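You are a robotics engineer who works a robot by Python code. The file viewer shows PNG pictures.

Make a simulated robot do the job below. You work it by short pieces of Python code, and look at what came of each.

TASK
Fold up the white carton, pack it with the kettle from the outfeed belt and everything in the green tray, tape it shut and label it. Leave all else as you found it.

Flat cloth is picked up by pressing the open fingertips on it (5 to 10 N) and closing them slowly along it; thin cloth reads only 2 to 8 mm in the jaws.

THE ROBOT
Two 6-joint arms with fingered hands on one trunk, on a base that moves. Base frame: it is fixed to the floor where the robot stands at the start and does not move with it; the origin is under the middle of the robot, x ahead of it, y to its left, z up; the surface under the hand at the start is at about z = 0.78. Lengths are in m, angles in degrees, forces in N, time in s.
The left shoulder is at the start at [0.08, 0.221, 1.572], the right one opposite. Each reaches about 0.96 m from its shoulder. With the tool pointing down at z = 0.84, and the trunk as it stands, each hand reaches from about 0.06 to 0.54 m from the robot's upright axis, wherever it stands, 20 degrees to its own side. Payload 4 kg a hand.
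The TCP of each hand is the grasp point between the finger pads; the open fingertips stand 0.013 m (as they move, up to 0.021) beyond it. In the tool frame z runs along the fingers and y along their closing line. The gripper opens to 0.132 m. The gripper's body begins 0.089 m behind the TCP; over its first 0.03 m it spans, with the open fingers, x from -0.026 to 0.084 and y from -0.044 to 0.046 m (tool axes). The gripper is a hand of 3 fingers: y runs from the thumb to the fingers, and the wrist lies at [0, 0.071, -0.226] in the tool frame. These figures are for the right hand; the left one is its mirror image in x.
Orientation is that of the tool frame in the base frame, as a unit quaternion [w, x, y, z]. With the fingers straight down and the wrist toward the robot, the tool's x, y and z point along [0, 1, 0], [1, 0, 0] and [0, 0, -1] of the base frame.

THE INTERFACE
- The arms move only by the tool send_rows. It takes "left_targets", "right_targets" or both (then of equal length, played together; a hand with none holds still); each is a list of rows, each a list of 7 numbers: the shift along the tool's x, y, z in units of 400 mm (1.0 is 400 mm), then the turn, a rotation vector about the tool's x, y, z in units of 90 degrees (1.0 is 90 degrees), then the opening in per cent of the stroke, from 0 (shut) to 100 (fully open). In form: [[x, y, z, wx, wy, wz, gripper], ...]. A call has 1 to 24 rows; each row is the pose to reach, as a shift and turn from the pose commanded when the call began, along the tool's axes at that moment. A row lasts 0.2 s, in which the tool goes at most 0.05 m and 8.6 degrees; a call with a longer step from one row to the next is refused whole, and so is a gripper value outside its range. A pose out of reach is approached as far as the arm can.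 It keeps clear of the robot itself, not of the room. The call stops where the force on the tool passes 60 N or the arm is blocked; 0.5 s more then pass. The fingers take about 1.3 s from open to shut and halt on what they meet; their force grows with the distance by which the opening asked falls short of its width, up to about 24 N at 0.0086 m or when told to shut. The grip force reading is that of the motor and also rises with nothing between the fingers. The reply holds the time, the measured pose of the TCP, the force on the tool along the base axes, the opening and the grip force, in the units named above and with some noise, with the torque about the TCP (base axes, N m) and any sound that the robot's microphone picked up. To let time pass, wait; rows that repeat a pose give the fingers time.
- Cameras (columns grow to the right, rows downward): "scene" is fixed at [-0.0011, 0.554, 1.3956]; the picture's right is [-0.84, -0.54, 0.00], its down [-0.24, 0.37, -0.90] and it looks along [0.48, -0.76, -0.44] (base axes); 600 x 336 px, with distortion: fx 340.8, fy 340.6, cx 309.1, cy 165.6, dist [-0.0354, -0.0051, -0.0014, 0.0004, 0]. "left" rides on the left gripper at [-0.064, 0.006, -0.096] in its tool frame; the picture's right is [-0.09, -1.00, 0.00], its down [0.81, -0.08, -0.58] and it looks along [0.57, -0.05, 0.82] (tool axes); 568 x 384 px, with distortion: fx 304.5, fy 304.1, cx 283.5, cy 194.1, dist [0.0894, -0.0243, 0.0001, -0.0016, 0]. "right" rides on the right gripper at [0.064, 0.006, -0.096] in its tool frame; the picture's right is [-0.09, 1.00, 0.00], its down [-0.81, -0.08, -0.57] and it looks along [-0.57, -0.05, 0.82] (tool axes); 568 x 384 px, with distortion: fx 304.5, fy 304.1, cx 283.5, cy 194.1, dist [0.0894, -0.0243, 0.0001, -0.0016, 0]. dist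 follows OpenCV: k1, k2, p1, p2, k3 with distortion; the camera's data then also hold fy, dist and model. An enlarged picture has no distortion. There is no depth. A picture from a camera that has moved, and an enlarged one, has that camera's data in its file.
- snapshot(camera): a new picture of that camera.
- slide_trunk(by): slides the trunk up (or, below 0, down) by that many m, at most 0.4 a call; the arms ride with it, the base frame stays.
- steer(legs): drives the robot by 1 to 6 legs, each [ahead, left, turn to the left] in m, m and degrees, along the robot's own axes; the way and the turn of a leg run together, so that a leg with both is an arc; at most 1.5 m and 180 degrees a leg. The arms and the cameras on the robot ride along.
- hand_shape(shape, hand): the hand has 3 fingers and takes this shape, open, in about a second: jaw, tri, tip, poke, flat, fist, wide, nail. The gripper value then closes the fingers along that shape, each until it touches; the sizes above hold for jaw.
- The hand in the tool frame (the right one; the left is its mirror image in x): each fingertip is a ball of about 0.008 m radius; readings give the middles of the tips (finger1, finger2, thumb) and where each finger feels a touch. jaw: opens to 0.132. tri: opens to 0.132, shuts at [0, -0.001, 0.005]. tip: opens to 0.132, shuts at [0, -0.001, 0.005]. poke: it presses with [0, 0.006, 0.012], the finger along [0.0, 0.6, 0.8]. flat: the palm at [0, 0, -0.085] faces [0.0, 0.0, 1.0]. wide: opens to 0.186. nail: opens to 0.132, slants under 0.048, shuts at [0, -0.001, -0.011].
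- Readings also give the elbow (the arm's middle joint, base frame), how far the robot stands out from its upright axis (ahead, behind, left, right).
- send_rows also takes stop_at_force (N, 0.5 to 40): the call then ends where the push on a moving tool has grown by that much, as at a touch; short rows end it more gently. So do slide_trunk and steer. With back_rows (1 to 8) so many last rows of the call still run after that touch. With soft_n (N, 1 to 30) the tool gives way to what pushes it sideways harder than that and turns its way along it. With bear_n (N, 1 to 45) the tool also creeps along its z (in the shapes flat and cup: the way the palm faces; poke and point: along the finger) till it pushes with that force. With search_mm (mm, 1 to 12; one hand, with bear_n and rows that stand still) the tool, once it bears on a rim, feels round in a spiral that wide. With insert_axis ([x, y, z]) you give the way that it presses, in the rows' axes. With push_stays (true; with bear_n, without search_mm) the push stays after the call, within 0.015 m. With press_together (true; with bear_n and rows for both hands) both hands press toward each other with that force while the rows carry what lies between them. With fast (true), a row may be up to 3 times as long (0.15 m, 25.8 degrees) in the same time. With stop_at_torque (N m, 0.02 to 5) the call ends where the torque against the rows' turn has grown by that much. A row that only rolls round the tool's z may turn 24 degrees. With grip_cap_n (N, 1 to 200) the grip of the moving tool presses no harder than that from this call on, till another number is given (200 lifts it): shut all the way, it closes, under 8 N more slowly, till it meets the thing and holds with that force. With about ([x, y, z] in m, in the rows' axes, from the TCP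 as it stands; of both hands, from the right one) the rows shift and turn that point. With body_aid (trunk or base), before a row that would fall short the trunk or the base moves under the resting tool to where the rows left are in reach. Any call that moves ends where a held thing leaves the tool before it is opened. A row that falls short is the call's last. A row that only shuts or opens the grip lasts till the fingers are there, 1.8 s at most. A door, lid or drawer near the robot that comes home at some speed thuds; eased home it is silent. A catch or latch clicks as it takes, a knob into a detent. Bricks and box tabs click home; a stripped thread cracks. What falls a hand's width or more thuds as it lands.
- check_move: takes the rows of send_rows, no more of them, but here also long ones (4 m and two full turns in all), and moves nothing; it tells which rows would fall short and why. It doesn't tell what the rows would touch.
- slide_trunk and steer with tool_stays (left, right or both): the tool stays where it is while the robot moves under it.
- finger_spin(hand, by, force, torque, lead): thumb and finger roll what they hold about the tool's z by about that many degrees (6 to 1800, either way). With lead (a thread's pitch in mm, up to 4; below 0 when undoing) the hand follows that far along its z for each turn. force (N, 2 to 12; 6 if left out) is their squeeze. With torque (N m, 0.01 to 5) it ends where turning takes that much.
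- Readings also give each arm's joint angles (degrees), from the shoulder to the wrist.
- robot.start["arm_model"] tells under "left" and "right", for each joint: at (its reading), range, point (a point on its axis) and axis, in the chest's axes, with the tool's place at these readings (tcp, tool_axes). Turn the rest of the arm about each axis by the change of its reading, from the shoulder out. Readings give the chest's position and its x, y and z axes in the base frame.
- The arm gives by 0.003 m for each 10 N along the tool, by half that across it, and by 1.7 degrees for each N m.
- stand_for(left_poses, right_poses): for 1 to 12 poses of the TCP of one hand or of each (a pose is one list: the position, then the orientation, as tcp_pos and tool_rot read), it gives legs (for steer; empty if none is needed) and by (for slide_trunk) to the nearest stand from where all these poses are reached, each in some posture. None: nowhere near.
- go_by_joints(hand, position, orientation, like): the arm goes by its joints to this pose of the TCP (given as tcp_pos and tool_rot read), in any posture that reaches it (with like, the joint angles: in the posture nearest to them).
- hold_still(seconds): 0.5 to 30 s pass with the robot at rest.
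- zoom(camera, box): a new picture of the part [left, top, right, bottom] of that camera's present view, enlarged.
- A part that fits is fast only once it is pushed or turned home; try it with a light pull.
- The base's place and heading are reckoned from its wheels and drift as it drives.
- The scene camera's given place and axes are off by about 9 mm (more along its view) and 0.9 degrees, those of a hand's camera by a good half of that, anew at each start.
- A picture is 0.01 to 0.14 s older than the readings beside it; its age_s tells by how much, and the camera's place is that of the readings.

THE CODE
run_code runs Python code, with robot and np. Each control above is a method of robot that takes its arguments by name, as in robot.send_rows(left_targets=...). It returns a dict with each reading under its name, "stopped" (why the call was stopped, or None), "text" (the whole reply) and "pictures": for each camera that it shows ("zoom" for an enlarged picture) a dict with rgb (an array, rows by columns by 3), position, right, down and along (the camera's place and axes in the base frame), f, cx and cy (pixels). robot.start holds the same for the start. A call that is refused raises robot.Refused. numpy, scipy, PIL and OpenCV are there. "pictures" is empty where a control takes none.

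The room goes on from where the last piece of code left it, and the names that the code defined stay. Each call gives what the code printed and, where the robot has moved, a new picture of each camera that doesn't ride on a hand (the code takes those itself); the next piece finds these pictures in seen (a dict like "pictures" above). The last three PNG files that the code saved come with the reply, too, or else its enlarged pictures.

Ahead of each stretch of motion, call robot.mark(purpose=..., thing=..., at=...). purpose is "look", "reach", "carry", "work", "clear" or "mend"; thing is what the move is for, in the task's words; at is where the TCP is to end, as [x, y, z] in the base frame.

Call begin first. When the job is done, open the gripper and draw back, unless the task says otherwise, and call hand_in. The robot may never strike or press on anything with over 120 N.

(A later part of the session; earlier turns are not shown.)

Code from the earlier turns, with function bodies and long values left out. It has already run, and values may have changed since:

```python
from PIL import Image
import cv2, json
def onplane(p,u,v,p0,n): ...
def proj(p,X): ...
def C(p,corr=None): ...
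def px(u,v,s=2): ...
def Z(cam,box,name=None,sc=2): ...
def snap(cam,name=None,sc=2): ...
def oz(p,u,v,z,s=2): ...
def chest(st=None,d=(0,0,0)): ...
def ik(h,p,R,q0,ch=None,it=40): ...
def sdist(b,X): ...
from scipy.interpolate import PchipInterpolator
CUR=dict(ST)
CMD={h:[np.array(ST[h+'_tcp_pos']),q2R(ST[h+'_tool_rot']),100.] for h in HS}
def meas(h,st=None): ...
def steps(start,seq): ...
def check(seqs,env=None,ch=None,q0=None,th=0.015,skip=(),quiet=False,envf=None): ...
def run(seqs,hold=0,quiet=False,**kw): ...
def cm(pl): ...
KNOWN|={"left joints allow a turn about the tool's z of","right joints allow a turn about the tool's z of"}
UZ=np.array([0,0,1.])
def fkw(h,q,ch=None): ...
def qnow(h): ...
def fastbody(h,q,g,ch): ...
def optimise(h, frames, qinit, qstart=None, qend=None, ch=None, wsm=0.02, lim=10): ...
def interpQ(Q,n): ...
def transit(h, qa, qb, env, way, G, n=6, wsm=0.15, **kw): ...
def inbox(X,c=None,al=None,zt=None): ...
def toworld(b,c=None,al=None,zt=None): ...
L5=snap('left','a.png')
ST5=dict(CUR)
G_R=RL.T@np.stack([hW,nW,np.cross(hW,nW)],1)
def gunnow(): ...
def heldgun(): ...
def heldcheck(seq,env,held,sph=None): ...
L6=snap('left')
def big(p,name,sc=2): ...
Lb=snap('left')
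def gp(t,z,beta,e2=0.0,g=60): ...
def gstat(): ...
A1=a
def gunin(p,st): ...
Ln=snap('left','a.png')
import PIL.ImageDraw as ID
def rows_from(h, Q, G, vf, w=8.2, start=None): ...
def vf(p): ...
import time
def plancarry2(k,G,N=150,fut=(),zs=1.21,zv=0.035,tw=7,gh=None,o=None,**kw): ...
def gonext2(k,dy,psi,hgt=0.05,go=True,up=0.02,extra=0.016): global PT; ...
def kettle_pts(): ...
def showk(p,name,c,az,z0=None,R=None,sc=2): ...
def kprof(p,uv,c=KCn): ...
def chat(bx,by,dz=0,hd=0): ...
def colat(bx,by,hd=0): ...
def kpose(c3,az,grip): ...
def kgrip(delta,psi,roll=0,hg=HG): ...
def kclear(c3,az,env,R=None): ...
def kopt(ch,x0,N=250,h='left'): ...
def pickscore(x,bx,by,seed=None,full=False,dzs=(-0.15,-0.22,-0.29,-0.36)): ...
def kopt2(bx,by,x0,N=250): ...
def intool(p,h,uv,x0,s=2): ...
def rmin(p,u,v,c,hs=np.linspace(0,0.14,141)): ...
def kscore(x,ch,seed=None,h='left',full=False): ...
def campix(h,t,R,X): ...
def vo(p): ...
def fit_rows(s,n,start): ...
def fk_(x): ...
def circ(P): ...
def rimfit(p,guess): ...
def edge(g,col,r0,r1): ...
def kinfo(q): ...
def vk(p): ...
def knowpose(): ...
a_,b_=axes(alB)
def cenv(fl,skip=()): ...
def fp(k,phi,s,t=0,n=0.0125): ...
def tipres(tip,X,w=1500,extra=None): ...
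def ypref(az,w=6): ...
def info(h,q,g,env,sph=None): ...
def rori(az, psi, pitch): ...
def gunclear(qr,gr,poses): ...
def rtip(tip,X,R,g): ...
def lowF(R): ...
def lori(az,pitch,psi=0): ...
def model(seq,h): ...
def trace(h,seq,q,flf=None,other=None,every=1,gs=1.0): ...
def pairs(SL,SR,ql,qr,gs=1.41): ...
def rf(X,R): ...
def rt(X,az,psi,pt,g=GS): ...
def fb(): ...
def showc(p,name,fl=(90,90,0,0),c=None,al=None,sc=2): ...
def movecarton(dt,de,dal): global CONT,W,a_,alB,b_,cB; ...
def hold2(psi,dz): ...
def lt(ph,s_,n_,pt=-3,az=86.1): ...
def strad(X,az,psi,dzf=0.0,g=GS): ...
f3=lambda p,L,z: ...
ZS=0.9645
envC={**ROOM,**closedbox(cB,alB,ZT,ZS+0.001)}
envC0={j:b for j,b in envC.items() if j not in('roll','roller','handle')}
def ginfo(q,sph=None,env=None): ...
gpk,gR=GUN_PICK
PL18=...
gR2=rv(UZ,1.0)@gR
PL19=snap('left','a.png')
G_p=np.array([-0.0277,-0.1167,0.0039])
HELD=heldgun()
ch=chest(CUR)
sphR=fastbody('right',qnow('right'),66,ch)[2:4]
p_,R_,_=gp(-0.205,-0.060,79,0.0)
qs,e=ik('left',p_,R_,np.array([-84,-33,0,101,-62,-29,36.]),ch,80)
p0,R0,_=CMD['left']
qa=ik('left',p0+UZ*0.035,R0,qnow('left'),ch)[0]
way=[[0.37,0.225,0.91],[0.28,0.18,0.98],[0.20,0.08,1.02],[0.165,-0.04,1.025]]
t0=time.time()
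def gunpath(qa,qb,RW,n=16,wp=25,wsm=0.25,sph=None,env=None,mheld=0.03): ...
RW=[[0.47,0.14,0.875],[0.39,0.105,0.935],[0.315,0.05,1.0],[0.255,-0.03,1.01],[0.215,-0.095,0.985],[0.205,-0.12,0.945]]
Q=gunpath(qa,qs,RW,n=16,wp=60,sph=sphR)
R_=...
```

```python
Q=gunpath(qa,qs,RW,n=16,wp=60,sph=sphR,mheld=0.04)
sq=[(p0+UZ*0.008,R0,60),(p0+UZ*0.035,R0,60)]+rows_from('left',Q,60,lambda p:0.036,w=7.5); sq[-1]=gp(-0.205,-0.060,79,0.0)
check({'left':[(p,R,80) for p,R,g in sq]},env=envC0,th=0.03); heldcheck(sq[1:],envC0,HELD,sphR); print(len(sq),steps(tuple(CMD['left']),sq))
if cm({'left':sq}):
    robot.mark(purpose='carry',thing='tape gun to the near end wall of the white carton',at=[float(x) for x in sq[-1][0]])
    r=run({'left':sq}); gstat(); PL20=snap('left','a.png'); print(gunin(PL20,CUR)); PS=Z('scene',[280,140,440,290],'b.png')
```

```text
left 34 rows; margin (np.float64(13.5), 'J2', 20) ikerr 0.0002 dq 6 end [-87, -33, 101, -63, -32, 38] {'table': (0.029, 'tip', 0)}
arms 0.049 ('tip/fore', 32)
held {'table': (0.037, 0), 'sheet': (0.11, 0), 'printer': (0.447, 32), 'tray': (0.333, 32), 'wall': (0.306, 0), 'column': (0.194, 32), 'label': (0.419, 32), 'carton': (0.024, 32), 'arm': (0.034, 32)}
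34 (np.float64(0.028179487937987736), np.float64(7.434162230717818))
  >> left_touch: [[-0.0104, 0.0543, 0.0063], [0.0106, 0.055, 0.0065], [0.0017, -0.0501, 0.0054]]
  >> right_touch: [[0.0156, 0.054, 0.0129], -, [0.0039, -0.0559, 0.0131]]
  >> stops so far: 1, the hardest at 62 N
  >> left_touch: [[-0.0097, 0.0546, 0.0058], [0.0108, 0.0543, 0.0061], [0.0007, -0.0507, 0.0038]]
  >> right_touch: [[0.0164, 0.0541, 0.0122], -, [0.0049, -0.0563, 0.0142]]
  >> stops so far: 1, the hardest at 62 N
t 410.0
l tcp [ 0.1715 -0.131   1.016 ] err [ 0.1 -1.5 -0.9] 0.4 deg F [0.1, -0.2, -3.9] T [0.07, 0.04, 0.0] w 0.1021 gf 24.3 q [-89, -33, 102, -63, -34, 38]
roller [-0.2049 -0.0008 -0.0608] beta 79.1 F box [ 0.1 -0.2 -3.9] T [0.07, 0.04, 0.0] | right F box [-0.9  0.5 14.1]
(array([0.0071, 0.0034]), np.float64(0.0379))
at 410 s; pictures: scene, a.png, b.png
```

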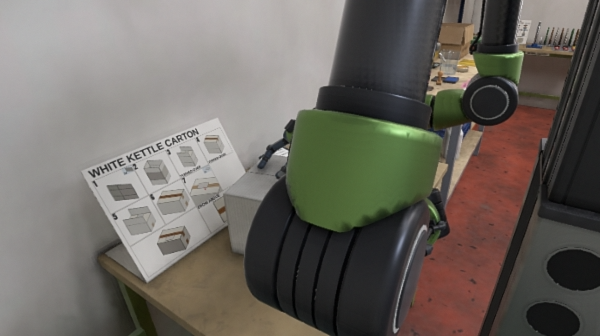

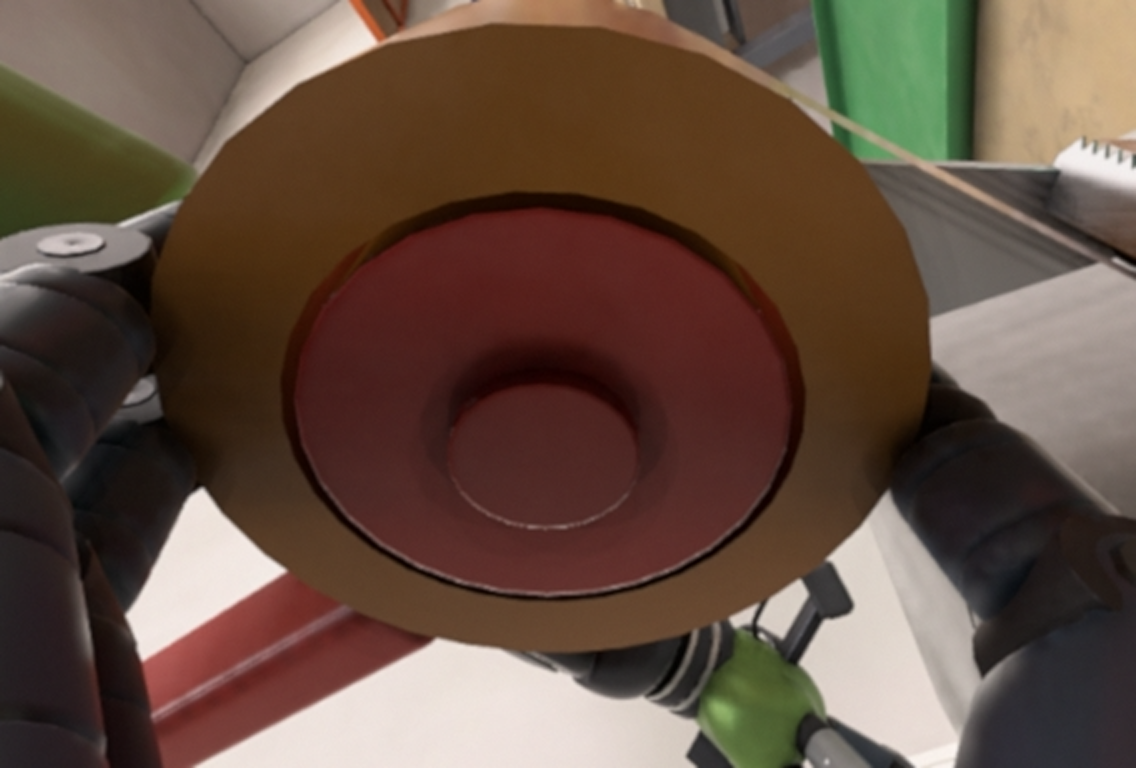

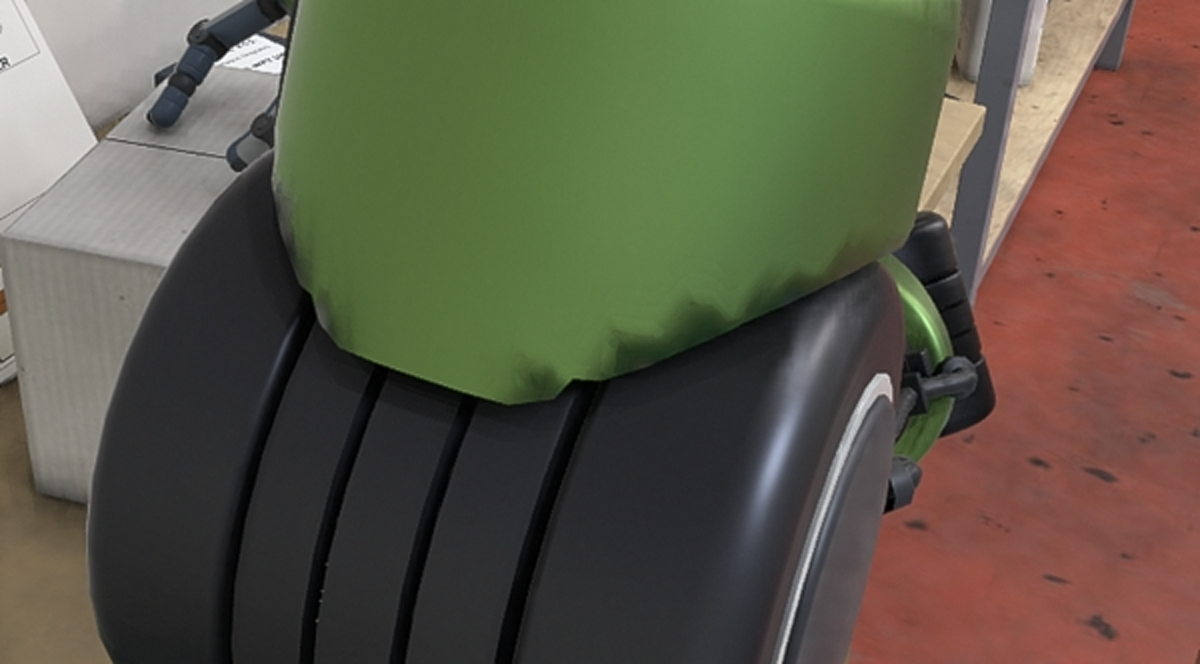

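```python
robot.mark(purpose='work',thing='tape up the near end wall of the white carton',at=[float(x) for x in gp(-0.18,-0.014,79)[0]])
r=run({'left':[gp(-0.194,-0.060,79,0.001),gp(-0.184,-0.060,79,0.001)]},quiet=True); gstat()
ax=CMD['left'][1].T@a_
r=run({'left':[gp(-0.184,-0.060,79,0.001)]*4+[gp(-0.184,z,79,0.001) for z in (-0.055,-0.046,-0.036,-0.026,-0.018,-0.014)]},bear_n=4.5,insert_axis=[float(x) for x in ax]); gstat()
print(inbox(CMD['left'][0]+CMD['left'][1]@G_p,zt=ZS))
PL21=snap('left','a.png'); PR16=snap('right'); showc(PR16,'b.png',(90,90,90,90))
```

```text
roller [-0.1846 -0.0002 -0.061 ] beta 79.1 F box [-0.5 -0.3 -2.9] T [0.0, 0.07, 0.03] | right F box [-0.9  0.9 13.5]
  >> left_touch: [[-0.0102, 0.0537, 0.0061], [0.011, 0.0551, 0.0063], [0.0015, -0.05, 0.0038]]
  >> right_touch: [[0.0159, 0.0539, 0.0138], -, [0.005, -0.0562, 0.0136]]
  >> stops so far: 1, the hardest at 62 N
t 413.3
l tcp [ 0.1966 -0.1252  1.0615] err [-0.5 -0.4 -0.7] 0.0 deg F [-3.7, -1.7, -4.7] T [-0.09, 0.4, 0.01] w 0.1018 gf 23.7 q [-77, -36, 111, -47, -28, 16]
roller [-0.1802 -0.001  -0.0157] beta 78.6 F box [-4.  -0.9 -4.7] T [-0.09, 0.4, 0.01] | right F box [ 1.6  1.1 13.1]
[[-0.1796 -0.0007 -0.015 ]]
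at 413 s; pictures: scene, a.png, b.png
```

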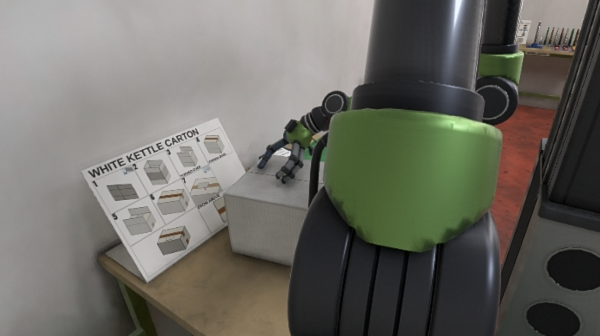

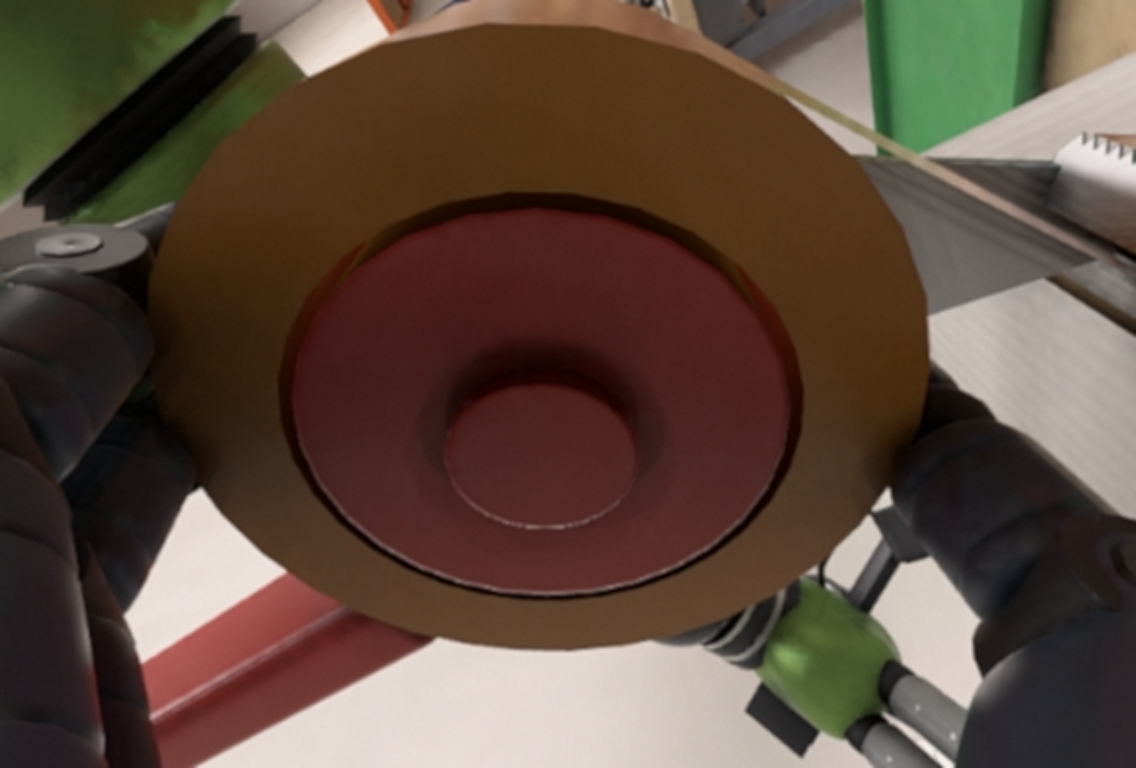

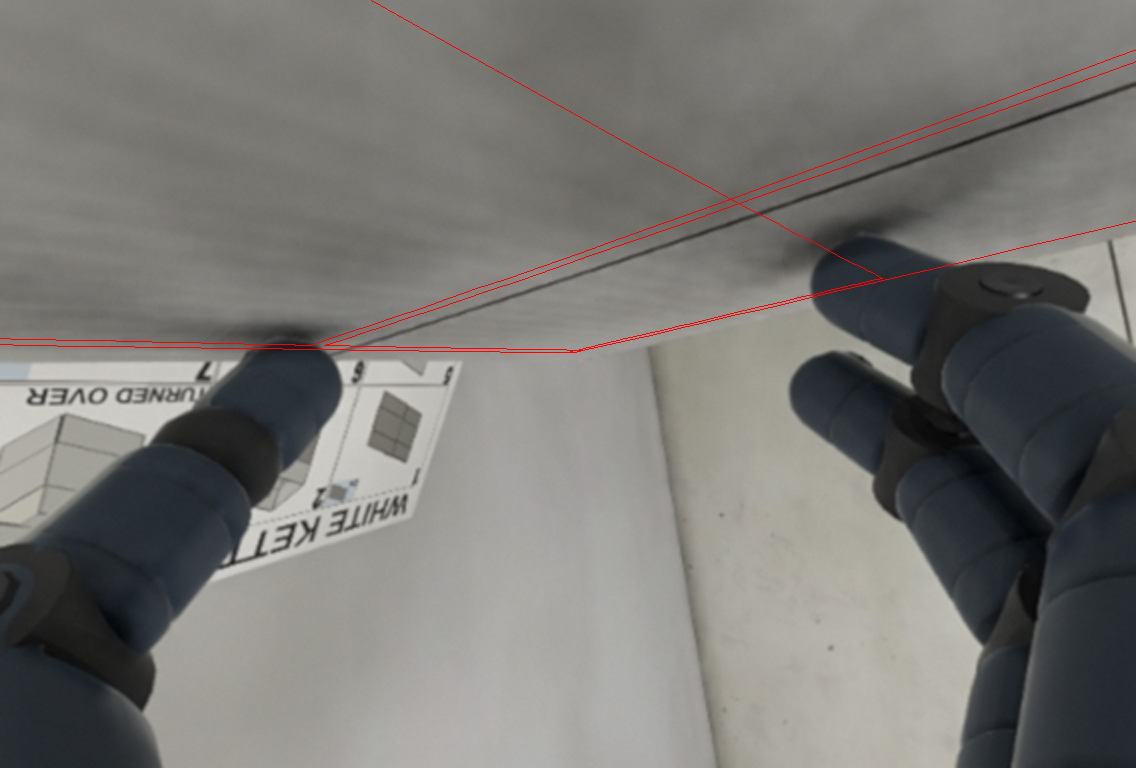

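```python
print(CUR['text']); print(KNOWN); print([k_ for k_ in CUR if 'sound' in k_ or 'hear' in k_],[CUR[k_] for k_ in CUR if 'sound' in k_ or 'hear' in k_])
z1=Z('left',[450,0,568,220],'a.png'); z2=Z('scene',[300,150,440,290],'b.png')
```

```text
t: 413.3
left_tcp_pos: [0.1966, -0.1252, 1.0615]
left_tool_rot: [0.652, 0.695, -0.131, 0.273]
left_force: [-3.7, -1.7, -4.7]
left_torque: [-0.09, 0.4, 0.01]
left_grip_width: 0.1018
left_grip_force: 23.7
left_shape: jaw
left_fingertips: [[-0.0119, 0.0583, 0.0057], [0.0115, 0.0603, 0.0069], [0.0011, -0.0563, 0.0043]]
left_touch: [[-0.0102, 0.0537, 0.0061], [0.011, 0.0551, 0.0063], [0.0015, -0.05, 0.0038]]
left_joint angles: [-77.0, -36.1, 0.0, 111.2, -46.7, -28.0, 15.9]
left_elbow: [0.0414, 0.3982, 1.2455]
right_tcp_pos: [0.4996, -0.0642, 0.981]
right_tool_rot: [0.342, -0.493, 0.751, 0.274]
right_force: [1.3, 1.4, 13.1]
right_torque: [0.09, 0.2, -0.04]
right_grip_width: 0.0839
right_grip_force: 0.5
right_shape: wide
right_fingertips: [[0.0119, 0.0515, 0.0052], [-0.0119, 0.0511, 0.0048], [0.0, -0.0507, 0.0034]]
right_touch: [[0.0159, 0.0539, 0.0138], -, [0.005, -0.0562, 0.0136]]
right_joint angles: [-3.7, -11.6, 0.0, 96.0, 33.6, -31.9, -153.4]
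right_elbow: [0.0435, -0.2301, 1.1972]
left joints allow a turn about the tool's z of: [110.0, -10.0]
trunk travel left (down, up): [-0.824, 0.016]
robot x, y, heading: [-0.0029, -0.0039, -0.2]
stands out: [0.559, 0.29, 0.48, 0.296]
chest position: [0.0014, -0.005, 1.5714]
chest axes: [[1.0, -0.0022, 0.0005], [0.0022, 1.0, -0.0003], [-0.0005, 0.0003, 1.0]]
stops so far: 1, the hardest at 62 N
{'left_tcp_pos', 'right_torque', 'right_tool_rot', 'left_grip_force', 'chest axes', 'right_elbow', 'chest position', 'right_grip_width', 'right_joint angles', 'stopped', 'right_tcp_pos', 'right_fingertips', 'pictures', 'robot x, y, heading', "right joints allow a turn about the tool's z of", 'text', 'trunk travel left (down, up)', 'arm_model', 't', 'left_joint angles', 'left_shape', 'left_grip_width', 'right_grip_force', 'left_tool_rot', 'stands out', 'right_force', 'right_shape', 'left_fingertips', 'left_torque', "left joints allow a turn about the tool's z of", 'left_elbow', 'left_force'}
['heard'] ['rip, snap']
at 413 s; pictures: a.png, b.png
```

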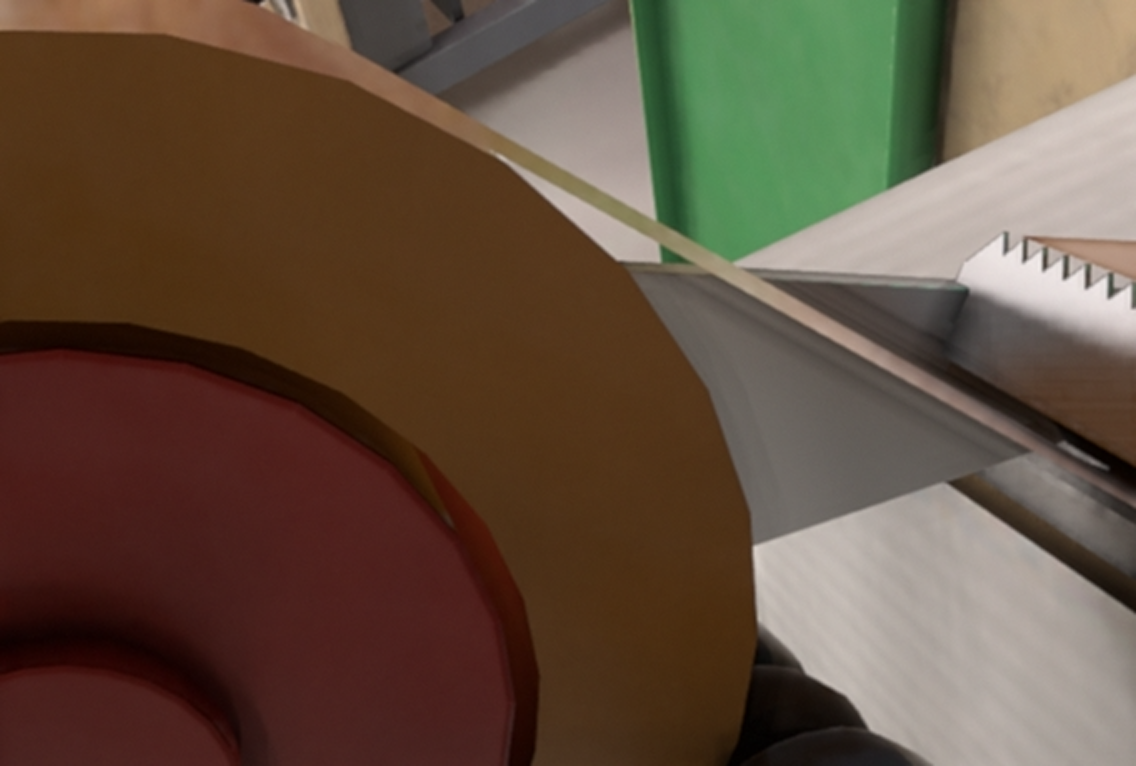

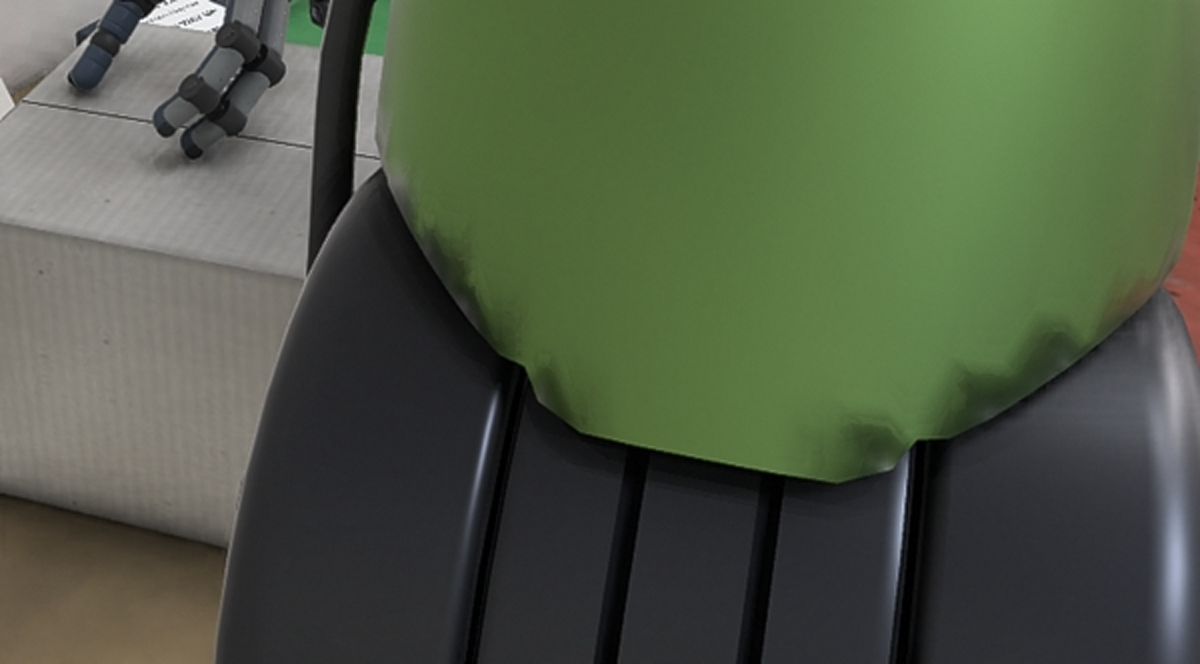

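```python
def crop(p): return cv2.resize(p['rgb'][40:170,448:568],None,fx=3,fy=3,interpolation=cv2.INTER_CUBIC)
Image.fromarray(np.vstack([np.hstack([crop(L6),crop(Lb),crop(Ln)]),np.hstack([crop(PL19),crop(PL20),crop(PL21)])])).save('a.png'); big(A1,'b.png')
```

```text
at 413 s; pictures: a.png, b.png
```

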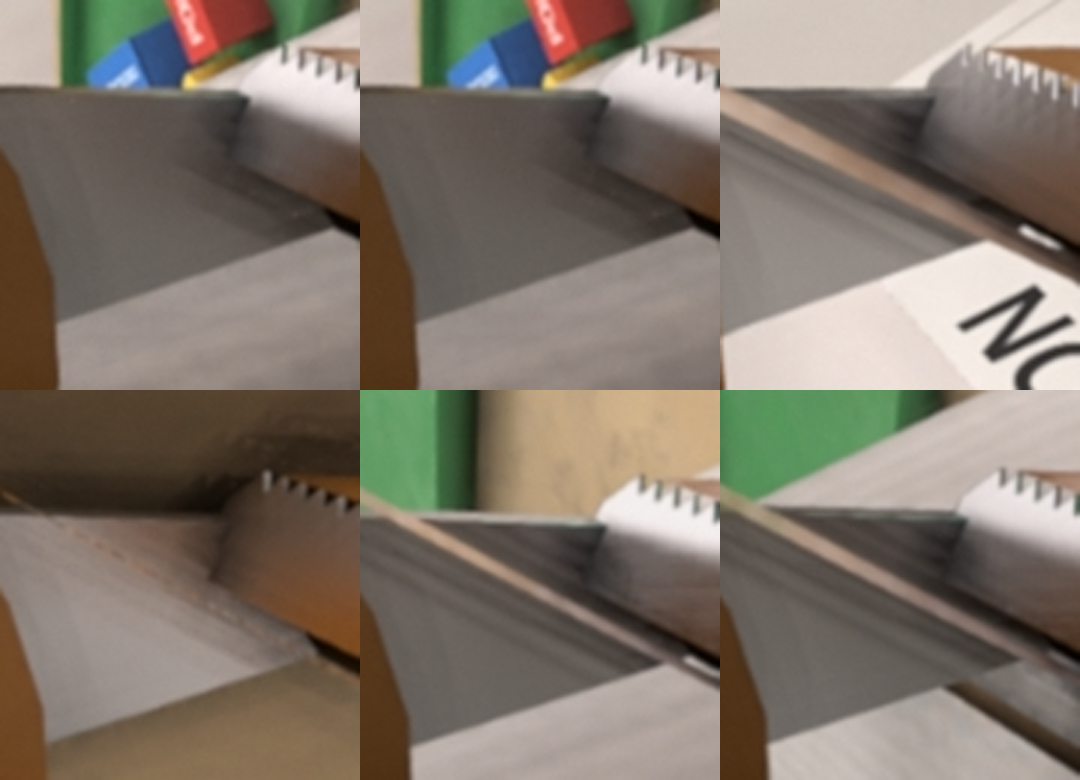

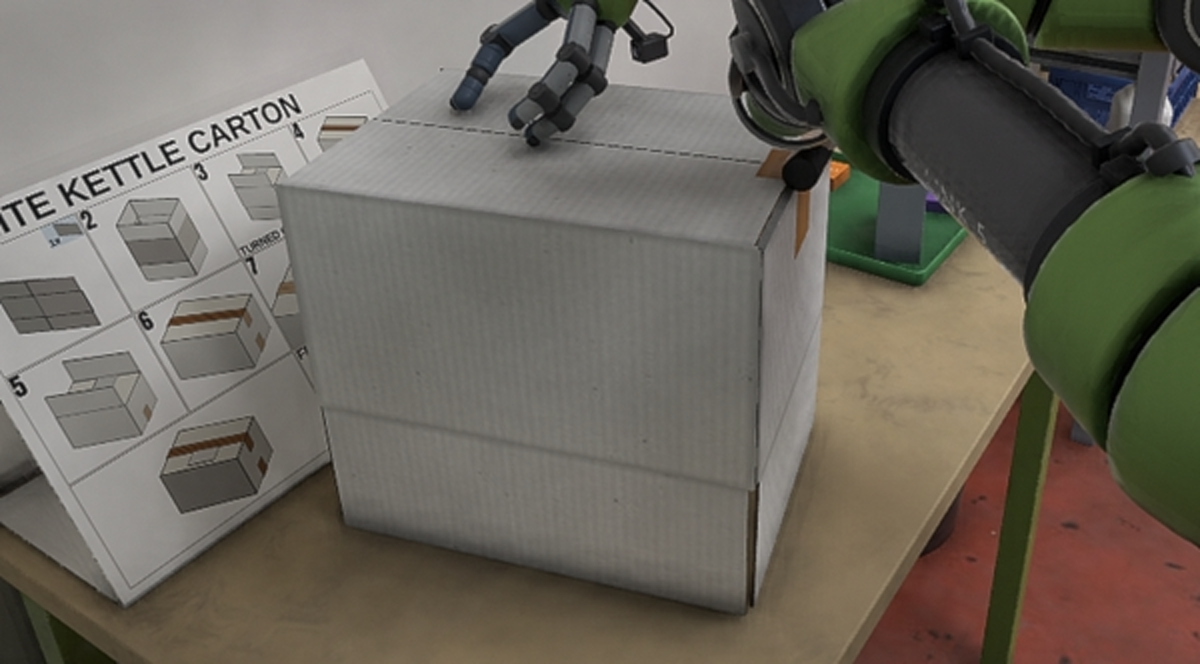

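```python
robot.mark(purpose='work',thing='tape over the near top edge and along the seam',at=[float(x) for x in gp(-0.08,0.01,75)[0]])
CUR.pop('heard',None)
sq=[gp(t,z,be,0.001) for t,z,be in ((-0.1785,-0.008,78.5),(-0.178,-0.001,78),(-0.176,0.006,77.5),(-0.172,0.0105,77),(-0.165,0.0125,76.5),(-0.157,0.0115,76))]
r=run({'left':sq}); gstat()
PS=Z('scene',[280,130,440,270],'a.png'); PL22=snap('left','b.png')
```

```text
>> left_touch: [[-0.0103, 0.0535, 0.0058], [0.0109, 0.0558, 0.0049], [0.0008, -0.0498, 0.0048]]
  >> right_touch: [[0.0155, 0.054, 0.0132], -, [0.0047, -0.0555, 0.0134]]
  >> heard: rip
  >> stops so far: 1, the hardest at 62 N
t 415.0
l tcp [ 0.2249 -0.1161  1.0916] err [1.  1.  1.2] 0.5 deg F [0.0, 0.1, -4.4] T [0.0, 0.04, 0.0] w 0.1019 gf 24.1 q [-63, -37, 117, -18, -24, -16]
roller [-0.1549  0.0015  0.013 ] beta 76.5 F box [ 0.   0.1 -4.4] T [0.0, 0.04, 0.0] | right F box [ 0.1  0.2 13.4]
at 415 s; pictures: scene, a.png, b.png
```

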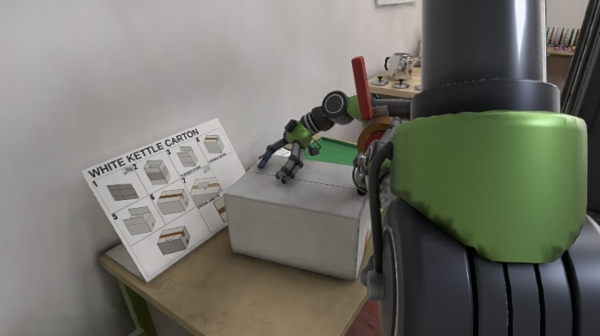

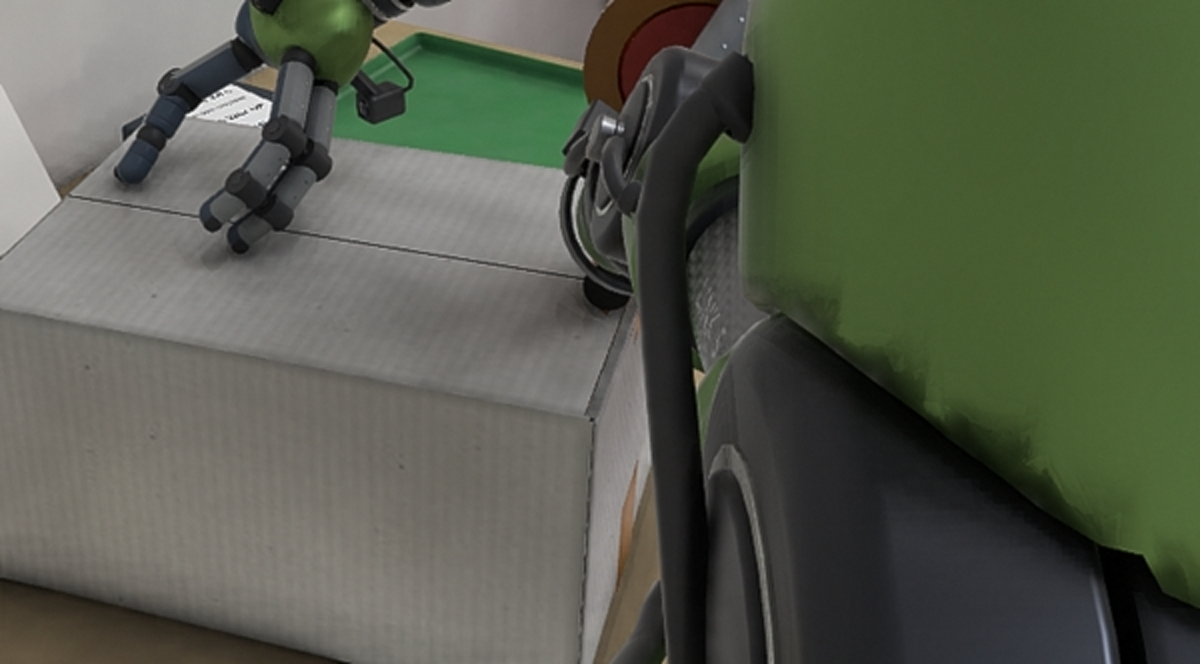

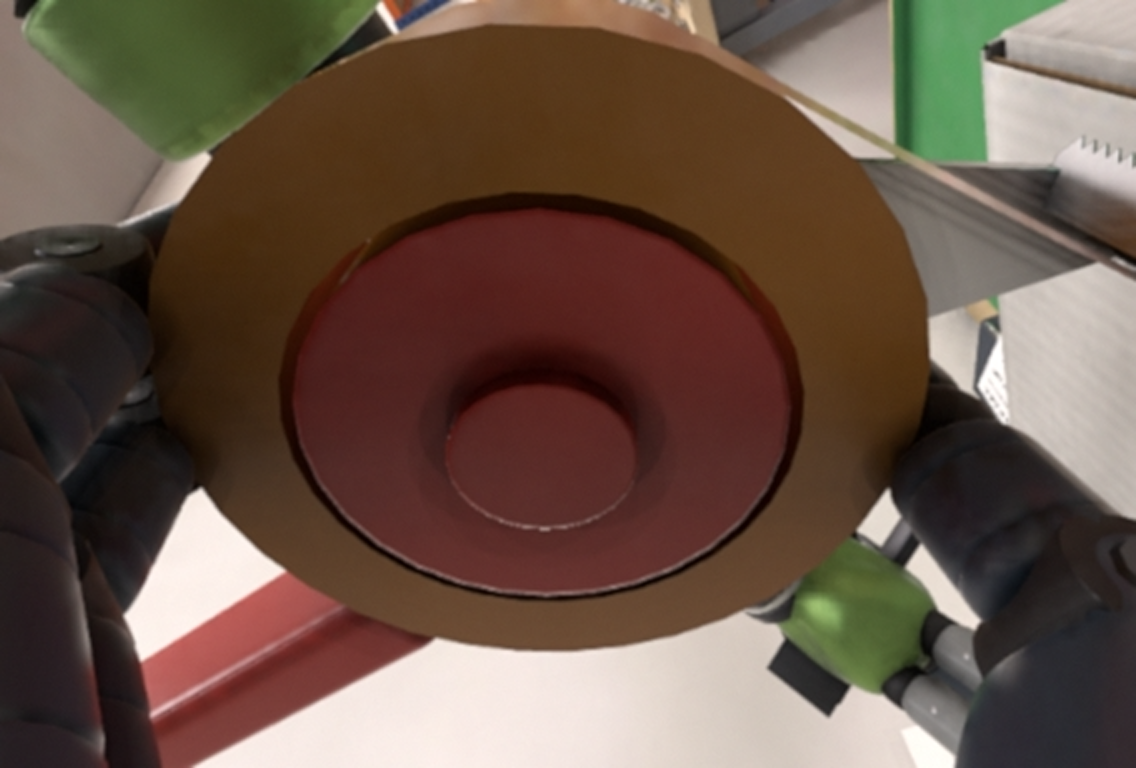

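```python
PS=Z('scene',[335,185,395,265]); big(PS,'a.png')
im=Image.fromarray(cv2.resize(PS['rgb'],None,fx=2,fy=2,interpolation=cv2.INTER_CUBIC)); d=ID.Draw(im)
for z in (0,-0.02,-0.04,-0.06,-0.12,-0.18):
    uv=proj(C(PS),np.array([toworld([-0.1665,e,z],zt=ZS) for e in (0.024,-0.024)]))*2+0.5; d.line([tuple(x) for x in uv],fill='red'); print(z,uv.round().tolist())
im.save('b.png')
```

```text
0 [[618.0, 98.0], [648.0, 16.0]]
-0.02 [[614.0, 157.0], [644.0, 73.0]]
-0.04 [[610.0, 214.0], [639.0, 129.0]]
-0.06 [[605.0, 271.0], [635.0, 183.0]]
-0.12 [[593.0, 432.0], [622.0, 340.0]]
-0.18 [[582.0, 583.0], [611.0, 488.0]]
at 415 s; pictures: a.png, b.png
```

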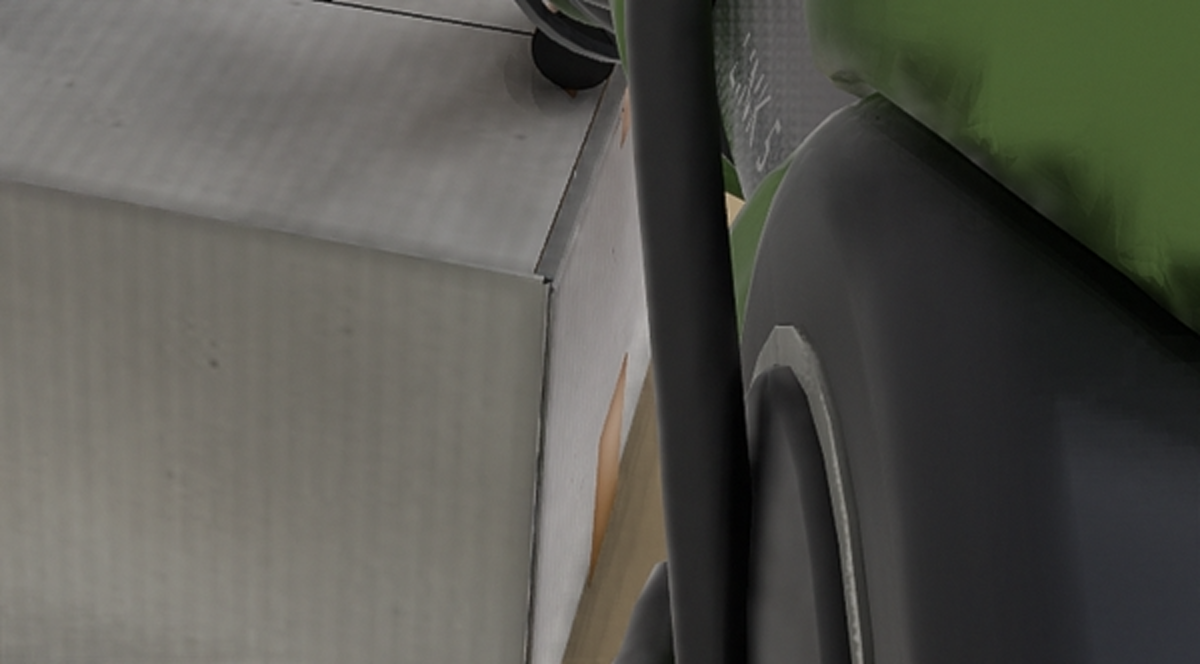

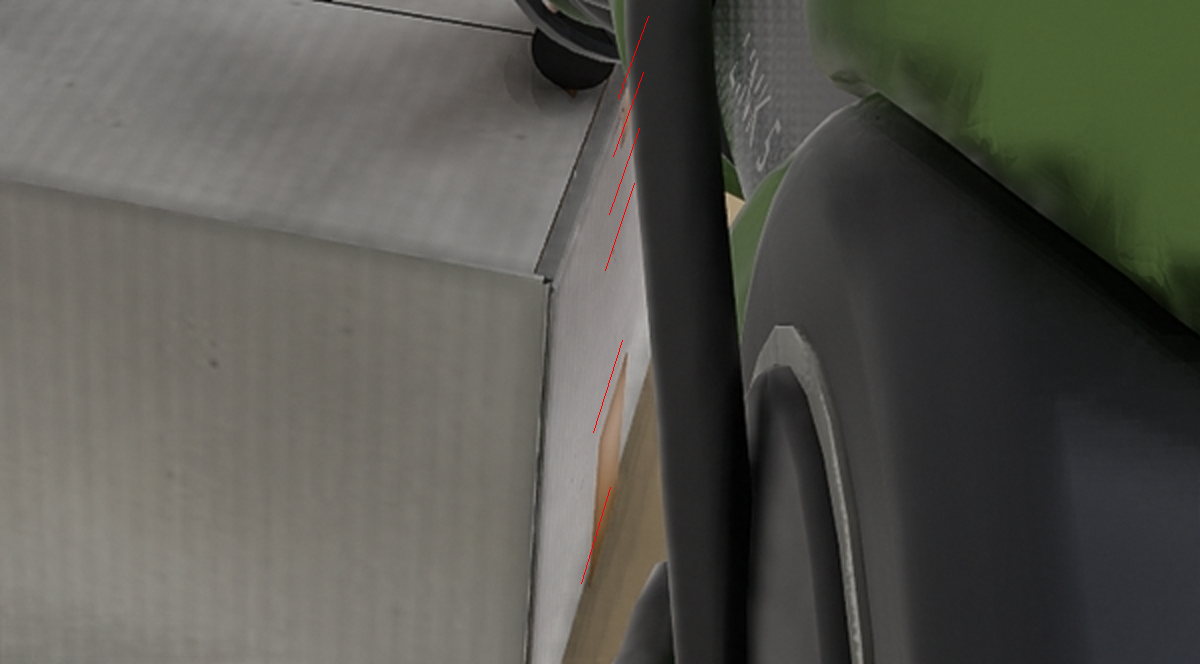

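```python
def ingun(p,uv,zt,pose):
    pt,Rt=pose; out=[]
    for u,v in uv:
        X=onplane(C(p),*px(u,v,2),pt+Rt[:,2]*zt,Rt[:,2]); out.append(G_R.T@(Rt.T@(X-pt)-G_p))
    return np.array(out).round(4)
pose=meas('left')
print('plate lower edge',ingun(PL22,[(1098,262),(930,315)],0.031,pose),'upper',ingun(PL22,[(865,160),(1057,168)],0.031,pose))
print('strand',ingun(PL22,[(1130,268),(900,152)],0.004,pose),'blade',ingun(PL22,[(1082,138),(1057,168)],0.028,pose))
pose18=(np.array([0.4258,0.2151,0.8999]),gR); Rg=gR2@G_R; rol0=np.array([0.5323,0.1707,0.808])
print('on table',[(Rg.T@(oz(PL18,u,v,0.784)-rol0)).round(4).tolist() for u,v in [(885,155),(747,218),(712,87),(848,88)]])
for be in (79,83,86,89):
    q=qnow('left'); print(be)
    for t_,z_ in ((-0.181,0.0),(-0.181,-0.03),(-0.181,-0.064)):
        p_,R_,_=gp(t_,z_,be,0.001); q,e=ik('left',p_,R_,q,chest(CUR),80); print('  ',z_,ginfo(q,sphR))
```

```text
plate lower edge [[ 0.0154 -0.0045  0.0271]
 [ 0.0453  0.0047  0.0271]] upper [[0.0425 0.0453 0.0269]
 [0.0164 0.0209 0.027 ]]
strand [[ 0.0233  0.0161  0.    ]
 [ 0.0436  0.0568 -0.0001]] blade [[0.013  0.0258 0.024 ]
 [0.0177 0.023  0.024 ]]
on table [[0.0161, -0.0028, 0.024], [0.0595, 0.008, 0.024], [0.0473, 0.0502, 0.024], [0.0167, 0.0231, 0.024]]
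79
   0.0 q [-76, -37, 114, -44, -29, 12] | carton tip 0.057 | gun carton 0.074 | R: arm 0.030 gun 0.016
   -0.03 q [-76, -35, 108, -50, -26, 19] | carton tip 0.030 | gun carton 0.047 | R: arm 0.037 gun 0.031
   -0.064 q [-76, -33, 101, -59, -23, 29] | carton thumb 0.011 | gun carton 0.022 | R: arm 0.055 gun 0.038
83
   0.0 q [-81, -36, 113, -54, -33, 21] | carton tip 0.058 | gun carton 0.075 | R: arm 0.030 gun 0.017
   -0.03 q [-81, -35, 107, -60, -30, 28] | carton tip 0.032 | gun carton 0.049 | R: arm 0.039 gun 0.033
   -0.064 q [-81, -32, 99, -68, -28, 37] | carton thumb 0.016 | gun carton 0.026 | R: arm 0.058 gun 0.037
86
   0.0 q [-85, -36, 112, -60, -36, 25] | carton tip 0.058 | gun carton 0.075 | R: arm 0.029 gun 0.018
   -0.03 q [-85, -34, 106, -65, -34, 32] | carton tip 0.033 | gun carton 0.050 | R: arm 0.041 gun 0.033
   -0.064 q [-85, -32, 98, -72, -32, 41] | carton thumb 0.019 | gun carton 0.029 | R: arm 0.062 gun 0.035
89
   0.0 q [-89, -36, 111, -64, -40, 29] | carton tip 0.059 | gun carton 0.076 | R: arm 0.029 gun 0.018
   -0.03 q [-89, -34, 104, -69, -38, 35] | carton tip 0.035 | gun carton 0.052 | R: arm 0.042 gun 0.029
   -0.064 q [-89, -31, 97, -76, -37, 43] | carton thumb 0.023 | gun carton 0.033 | R: arm 0.064 gun 0.029
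at 415 s; pictures: none, as the robot has not moved
```

```python
robot.mark(purpose='mend',thing='lengthen the tape leg on the near end wall',at=[float(x) for x in gp(-0.178,-0.064,83)[0]])
CUR.pop('heard',None)
sq=[gp(t,z,be,0.001) for t,z,be in ((-0.165,0.0125,77),(-0.173,0.0105,78),(-0.178,0.005,79),(-0.179,-0.003,80),(-0.1775,-0.013,81),(-0.177,-0.026,82),(-0.177,-0.04,83),(-0.177,-0.054,83),(-0.177,-0.064,83))]
check({'left':[(p,R,80) for p,R,g in sq]},env=envC0,th=0.02)
r=run({'left':sq},hold=2); gstat(); PL23=snap('left','a.png')
```

```text
left 9 rows; margin (np.float64(27.3), 'J1', 8) ikerr 0.0000 dq 10 end [-80, -32, 99, -67, -27, 36] {'carton': (0.013, 'thumb', 8)}
arms 0.029 ('tip/fore', 1)
  >> left_mean force: [-4.47, -1.03, -4.07]
  >> left_touch: [[-0.0095, 0.0554, 0.0058], [0.0113, 0.0549, 0.0062], [0.0007, -0.0488, 0.0038]]
  >> right_mean force: [0.37, 1.31, 13.16]
  >> right_touch: [[0.0162, 0.0539, 0.013], -, [0.0057, -0.0561, 0.0132]]
  >> heard: rip
  >> stops so far: 1, the hardest at 62 N
t 417.3
l tcp [ 0.1902 -0.1239  1.0095] err [-0.8  0.3 -0.2] 0.6 deg F [-4.7, -0.8, -3.5] T [-0.1, 0.51, 0.0] w 0.1012 gf 24.0 q [-81, -33, 99, -68, -28, 37]
roller [-0.1788  0.0011 -0.0647] beta 82.4 F box [-4.8  0.2 -3.5] T [-0.1, 0.51, 0.0] | right F box [ 0.5  0.2 12.7]
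at 417 s; pictures: scene, a.png
```

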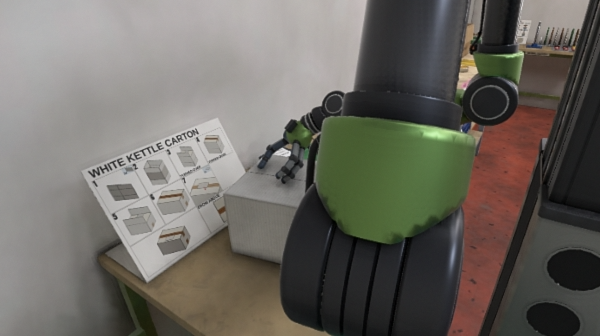

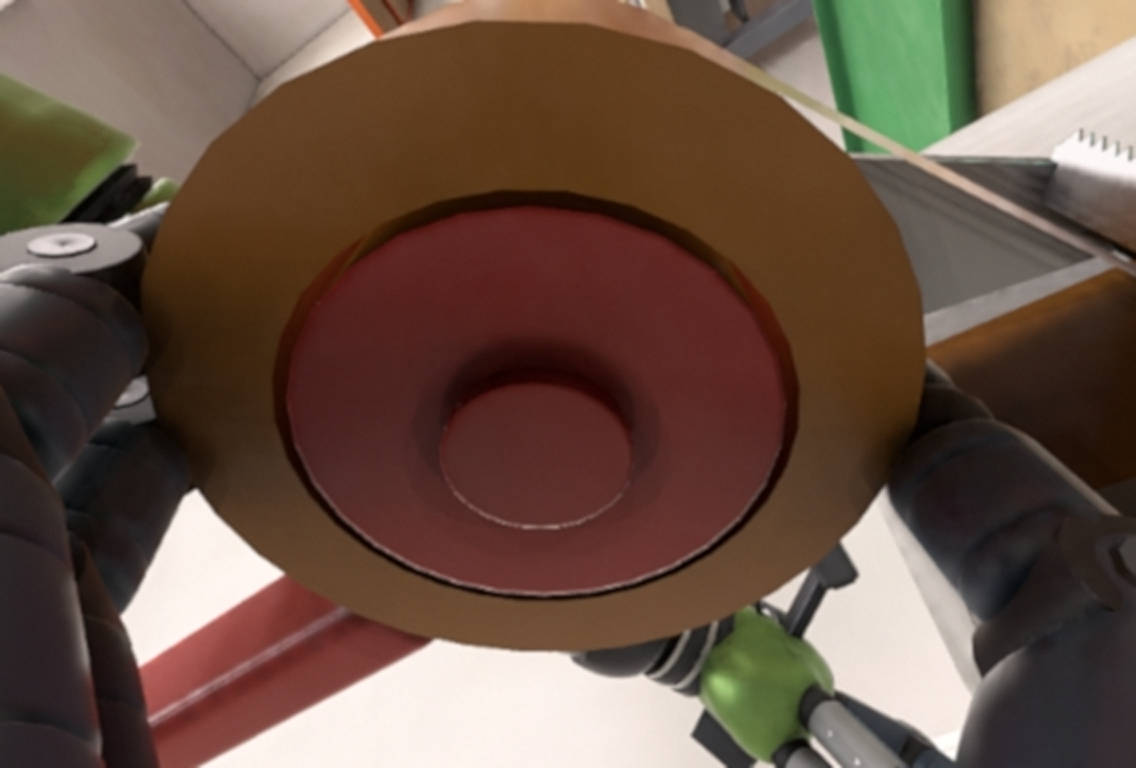

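```python
robot.mark(purpose='work',thing='tape over the near top edge and along the seam',at=[float(x) for x in gp(-0.157,0.01,76)[0]])
CUR.pop('heard',None)
sq=[gp(t,z,be,0.001) for t,z,be in ((-0.176,-0.058,83),(-0.176,-0.045,82.5),(-0.176,-0.031,82),(-0.1765,-0.018,81),(-0.177,-0.008,80),(-0.1775,-0.001,79),(-0.176,0.006,78),(-0.172,0.0105,77),(-0.165,0.012,76.5),(-0.157,0.009,76))]
r=run({'left':sq}); gstat()
PS=Z('scene',[335,185,395,265],'a.png')
```

```text
>> left_touch: [[-0.0102, 0.0554, 0.0058], [0.0104, 0.0548, 0.0057], [0.001, -0.0503, 0.0038]]
  >> right_touch: [[0.0157, 0.0542, 0.0135], -, [0.0052, -0.0564, 0.0128]]
  >> heard: rip
  >> stops so far: 1, the hardest at 62 N
t 419.9
l tcp [ 0.2249 -0.1174  1.0892] err [ 1.  -0.3  1.3] 0.6 deg F [-0.5, -0.8, -3.8] T [-0.03, 0.04, -0.02] w 0.1011 gf 24.2 q [-63, -37, 116, -19, -24, -16]
roller [-0.1548  0.0002  0.0107] beta 76.6 F box [-0.7 -0.7 -3.8] T [-0.03, 0.04, -0.02] | right F box [ 0.4  0.8 13.9]
at 420 s; pictures: scene, a.png
```

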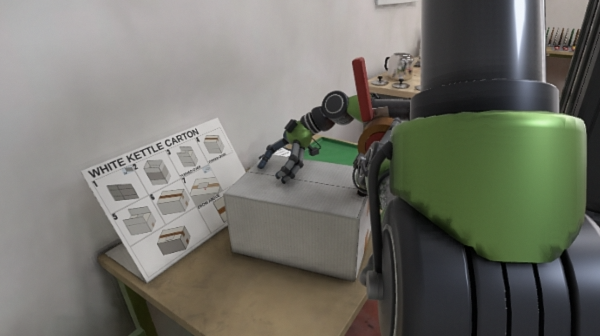

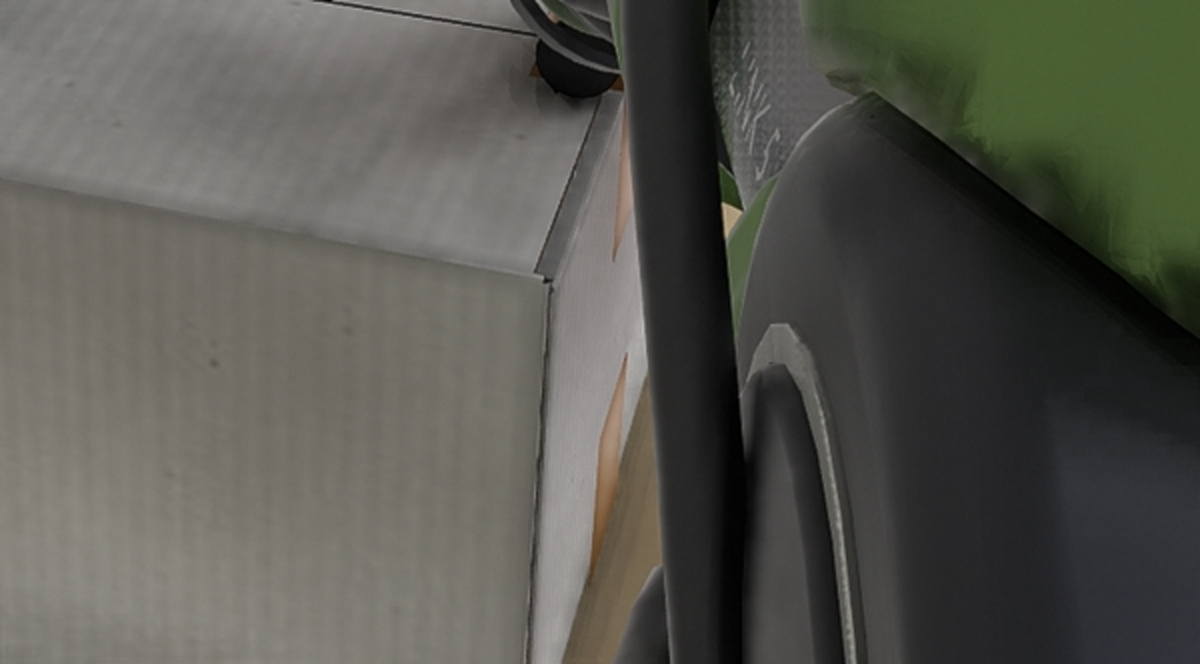

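```python
CUR.pop('heard',None)
ax=CMD['left'][1].T@(-UZ)
sq=[gp(-0.157,0.009,76,0.001)]*4+[gp(t,0.009,75.5,0.001) for t in (-0.150,-0.138,-0.122,-0.105,-0.088,-0.072,-0.060,-0.054)]
r=run({'left':sq},bear_n=6.5,insert_axis=[float(x) for x in ax]); gstat(); print(inbox(CMD['left'][0]+CMD['left'][1]@G_p,zt=ZS))
PS=Z('scene',[280,140,400,230],'a.png'); PL24=snap('left','b.png')
```

```text
>> left_touch: [[-0.01, 0.0561, 0.0058], [0.011, 0.0559, 0.0059], [0.0011, -0.0488, 0.0046]]
  >> right_touch: [[0.0159, 0.054, 0.0124], -, [0.0056, -0.0552, 0.0135]]
  >> heard: rip, rip, rip
  >> stops so far: 1, the hardest at 62 N
t 422.7
l tcp [ 0.3252 -0.0954  1.0883] err [-0.2  0.   0.5] 0.0 deg F [-1.2, -0.1, 3.5] T [-0.05, -0.1, 0.02] w 0.1003 gf 24.0 q [-31, -29, 112, 36, -34, -82]
roller [-0.0532  0.0005  0.0095] beta 76.1 F box [-1.2  0.2  3.5] T [-0.05, -0.1, 0.02] | right F box [ 0.6  1.4 13. ]
[[-0.053   0.0005  0.0089]]
at 423 s; pictures: scene, a.png, b.png
```

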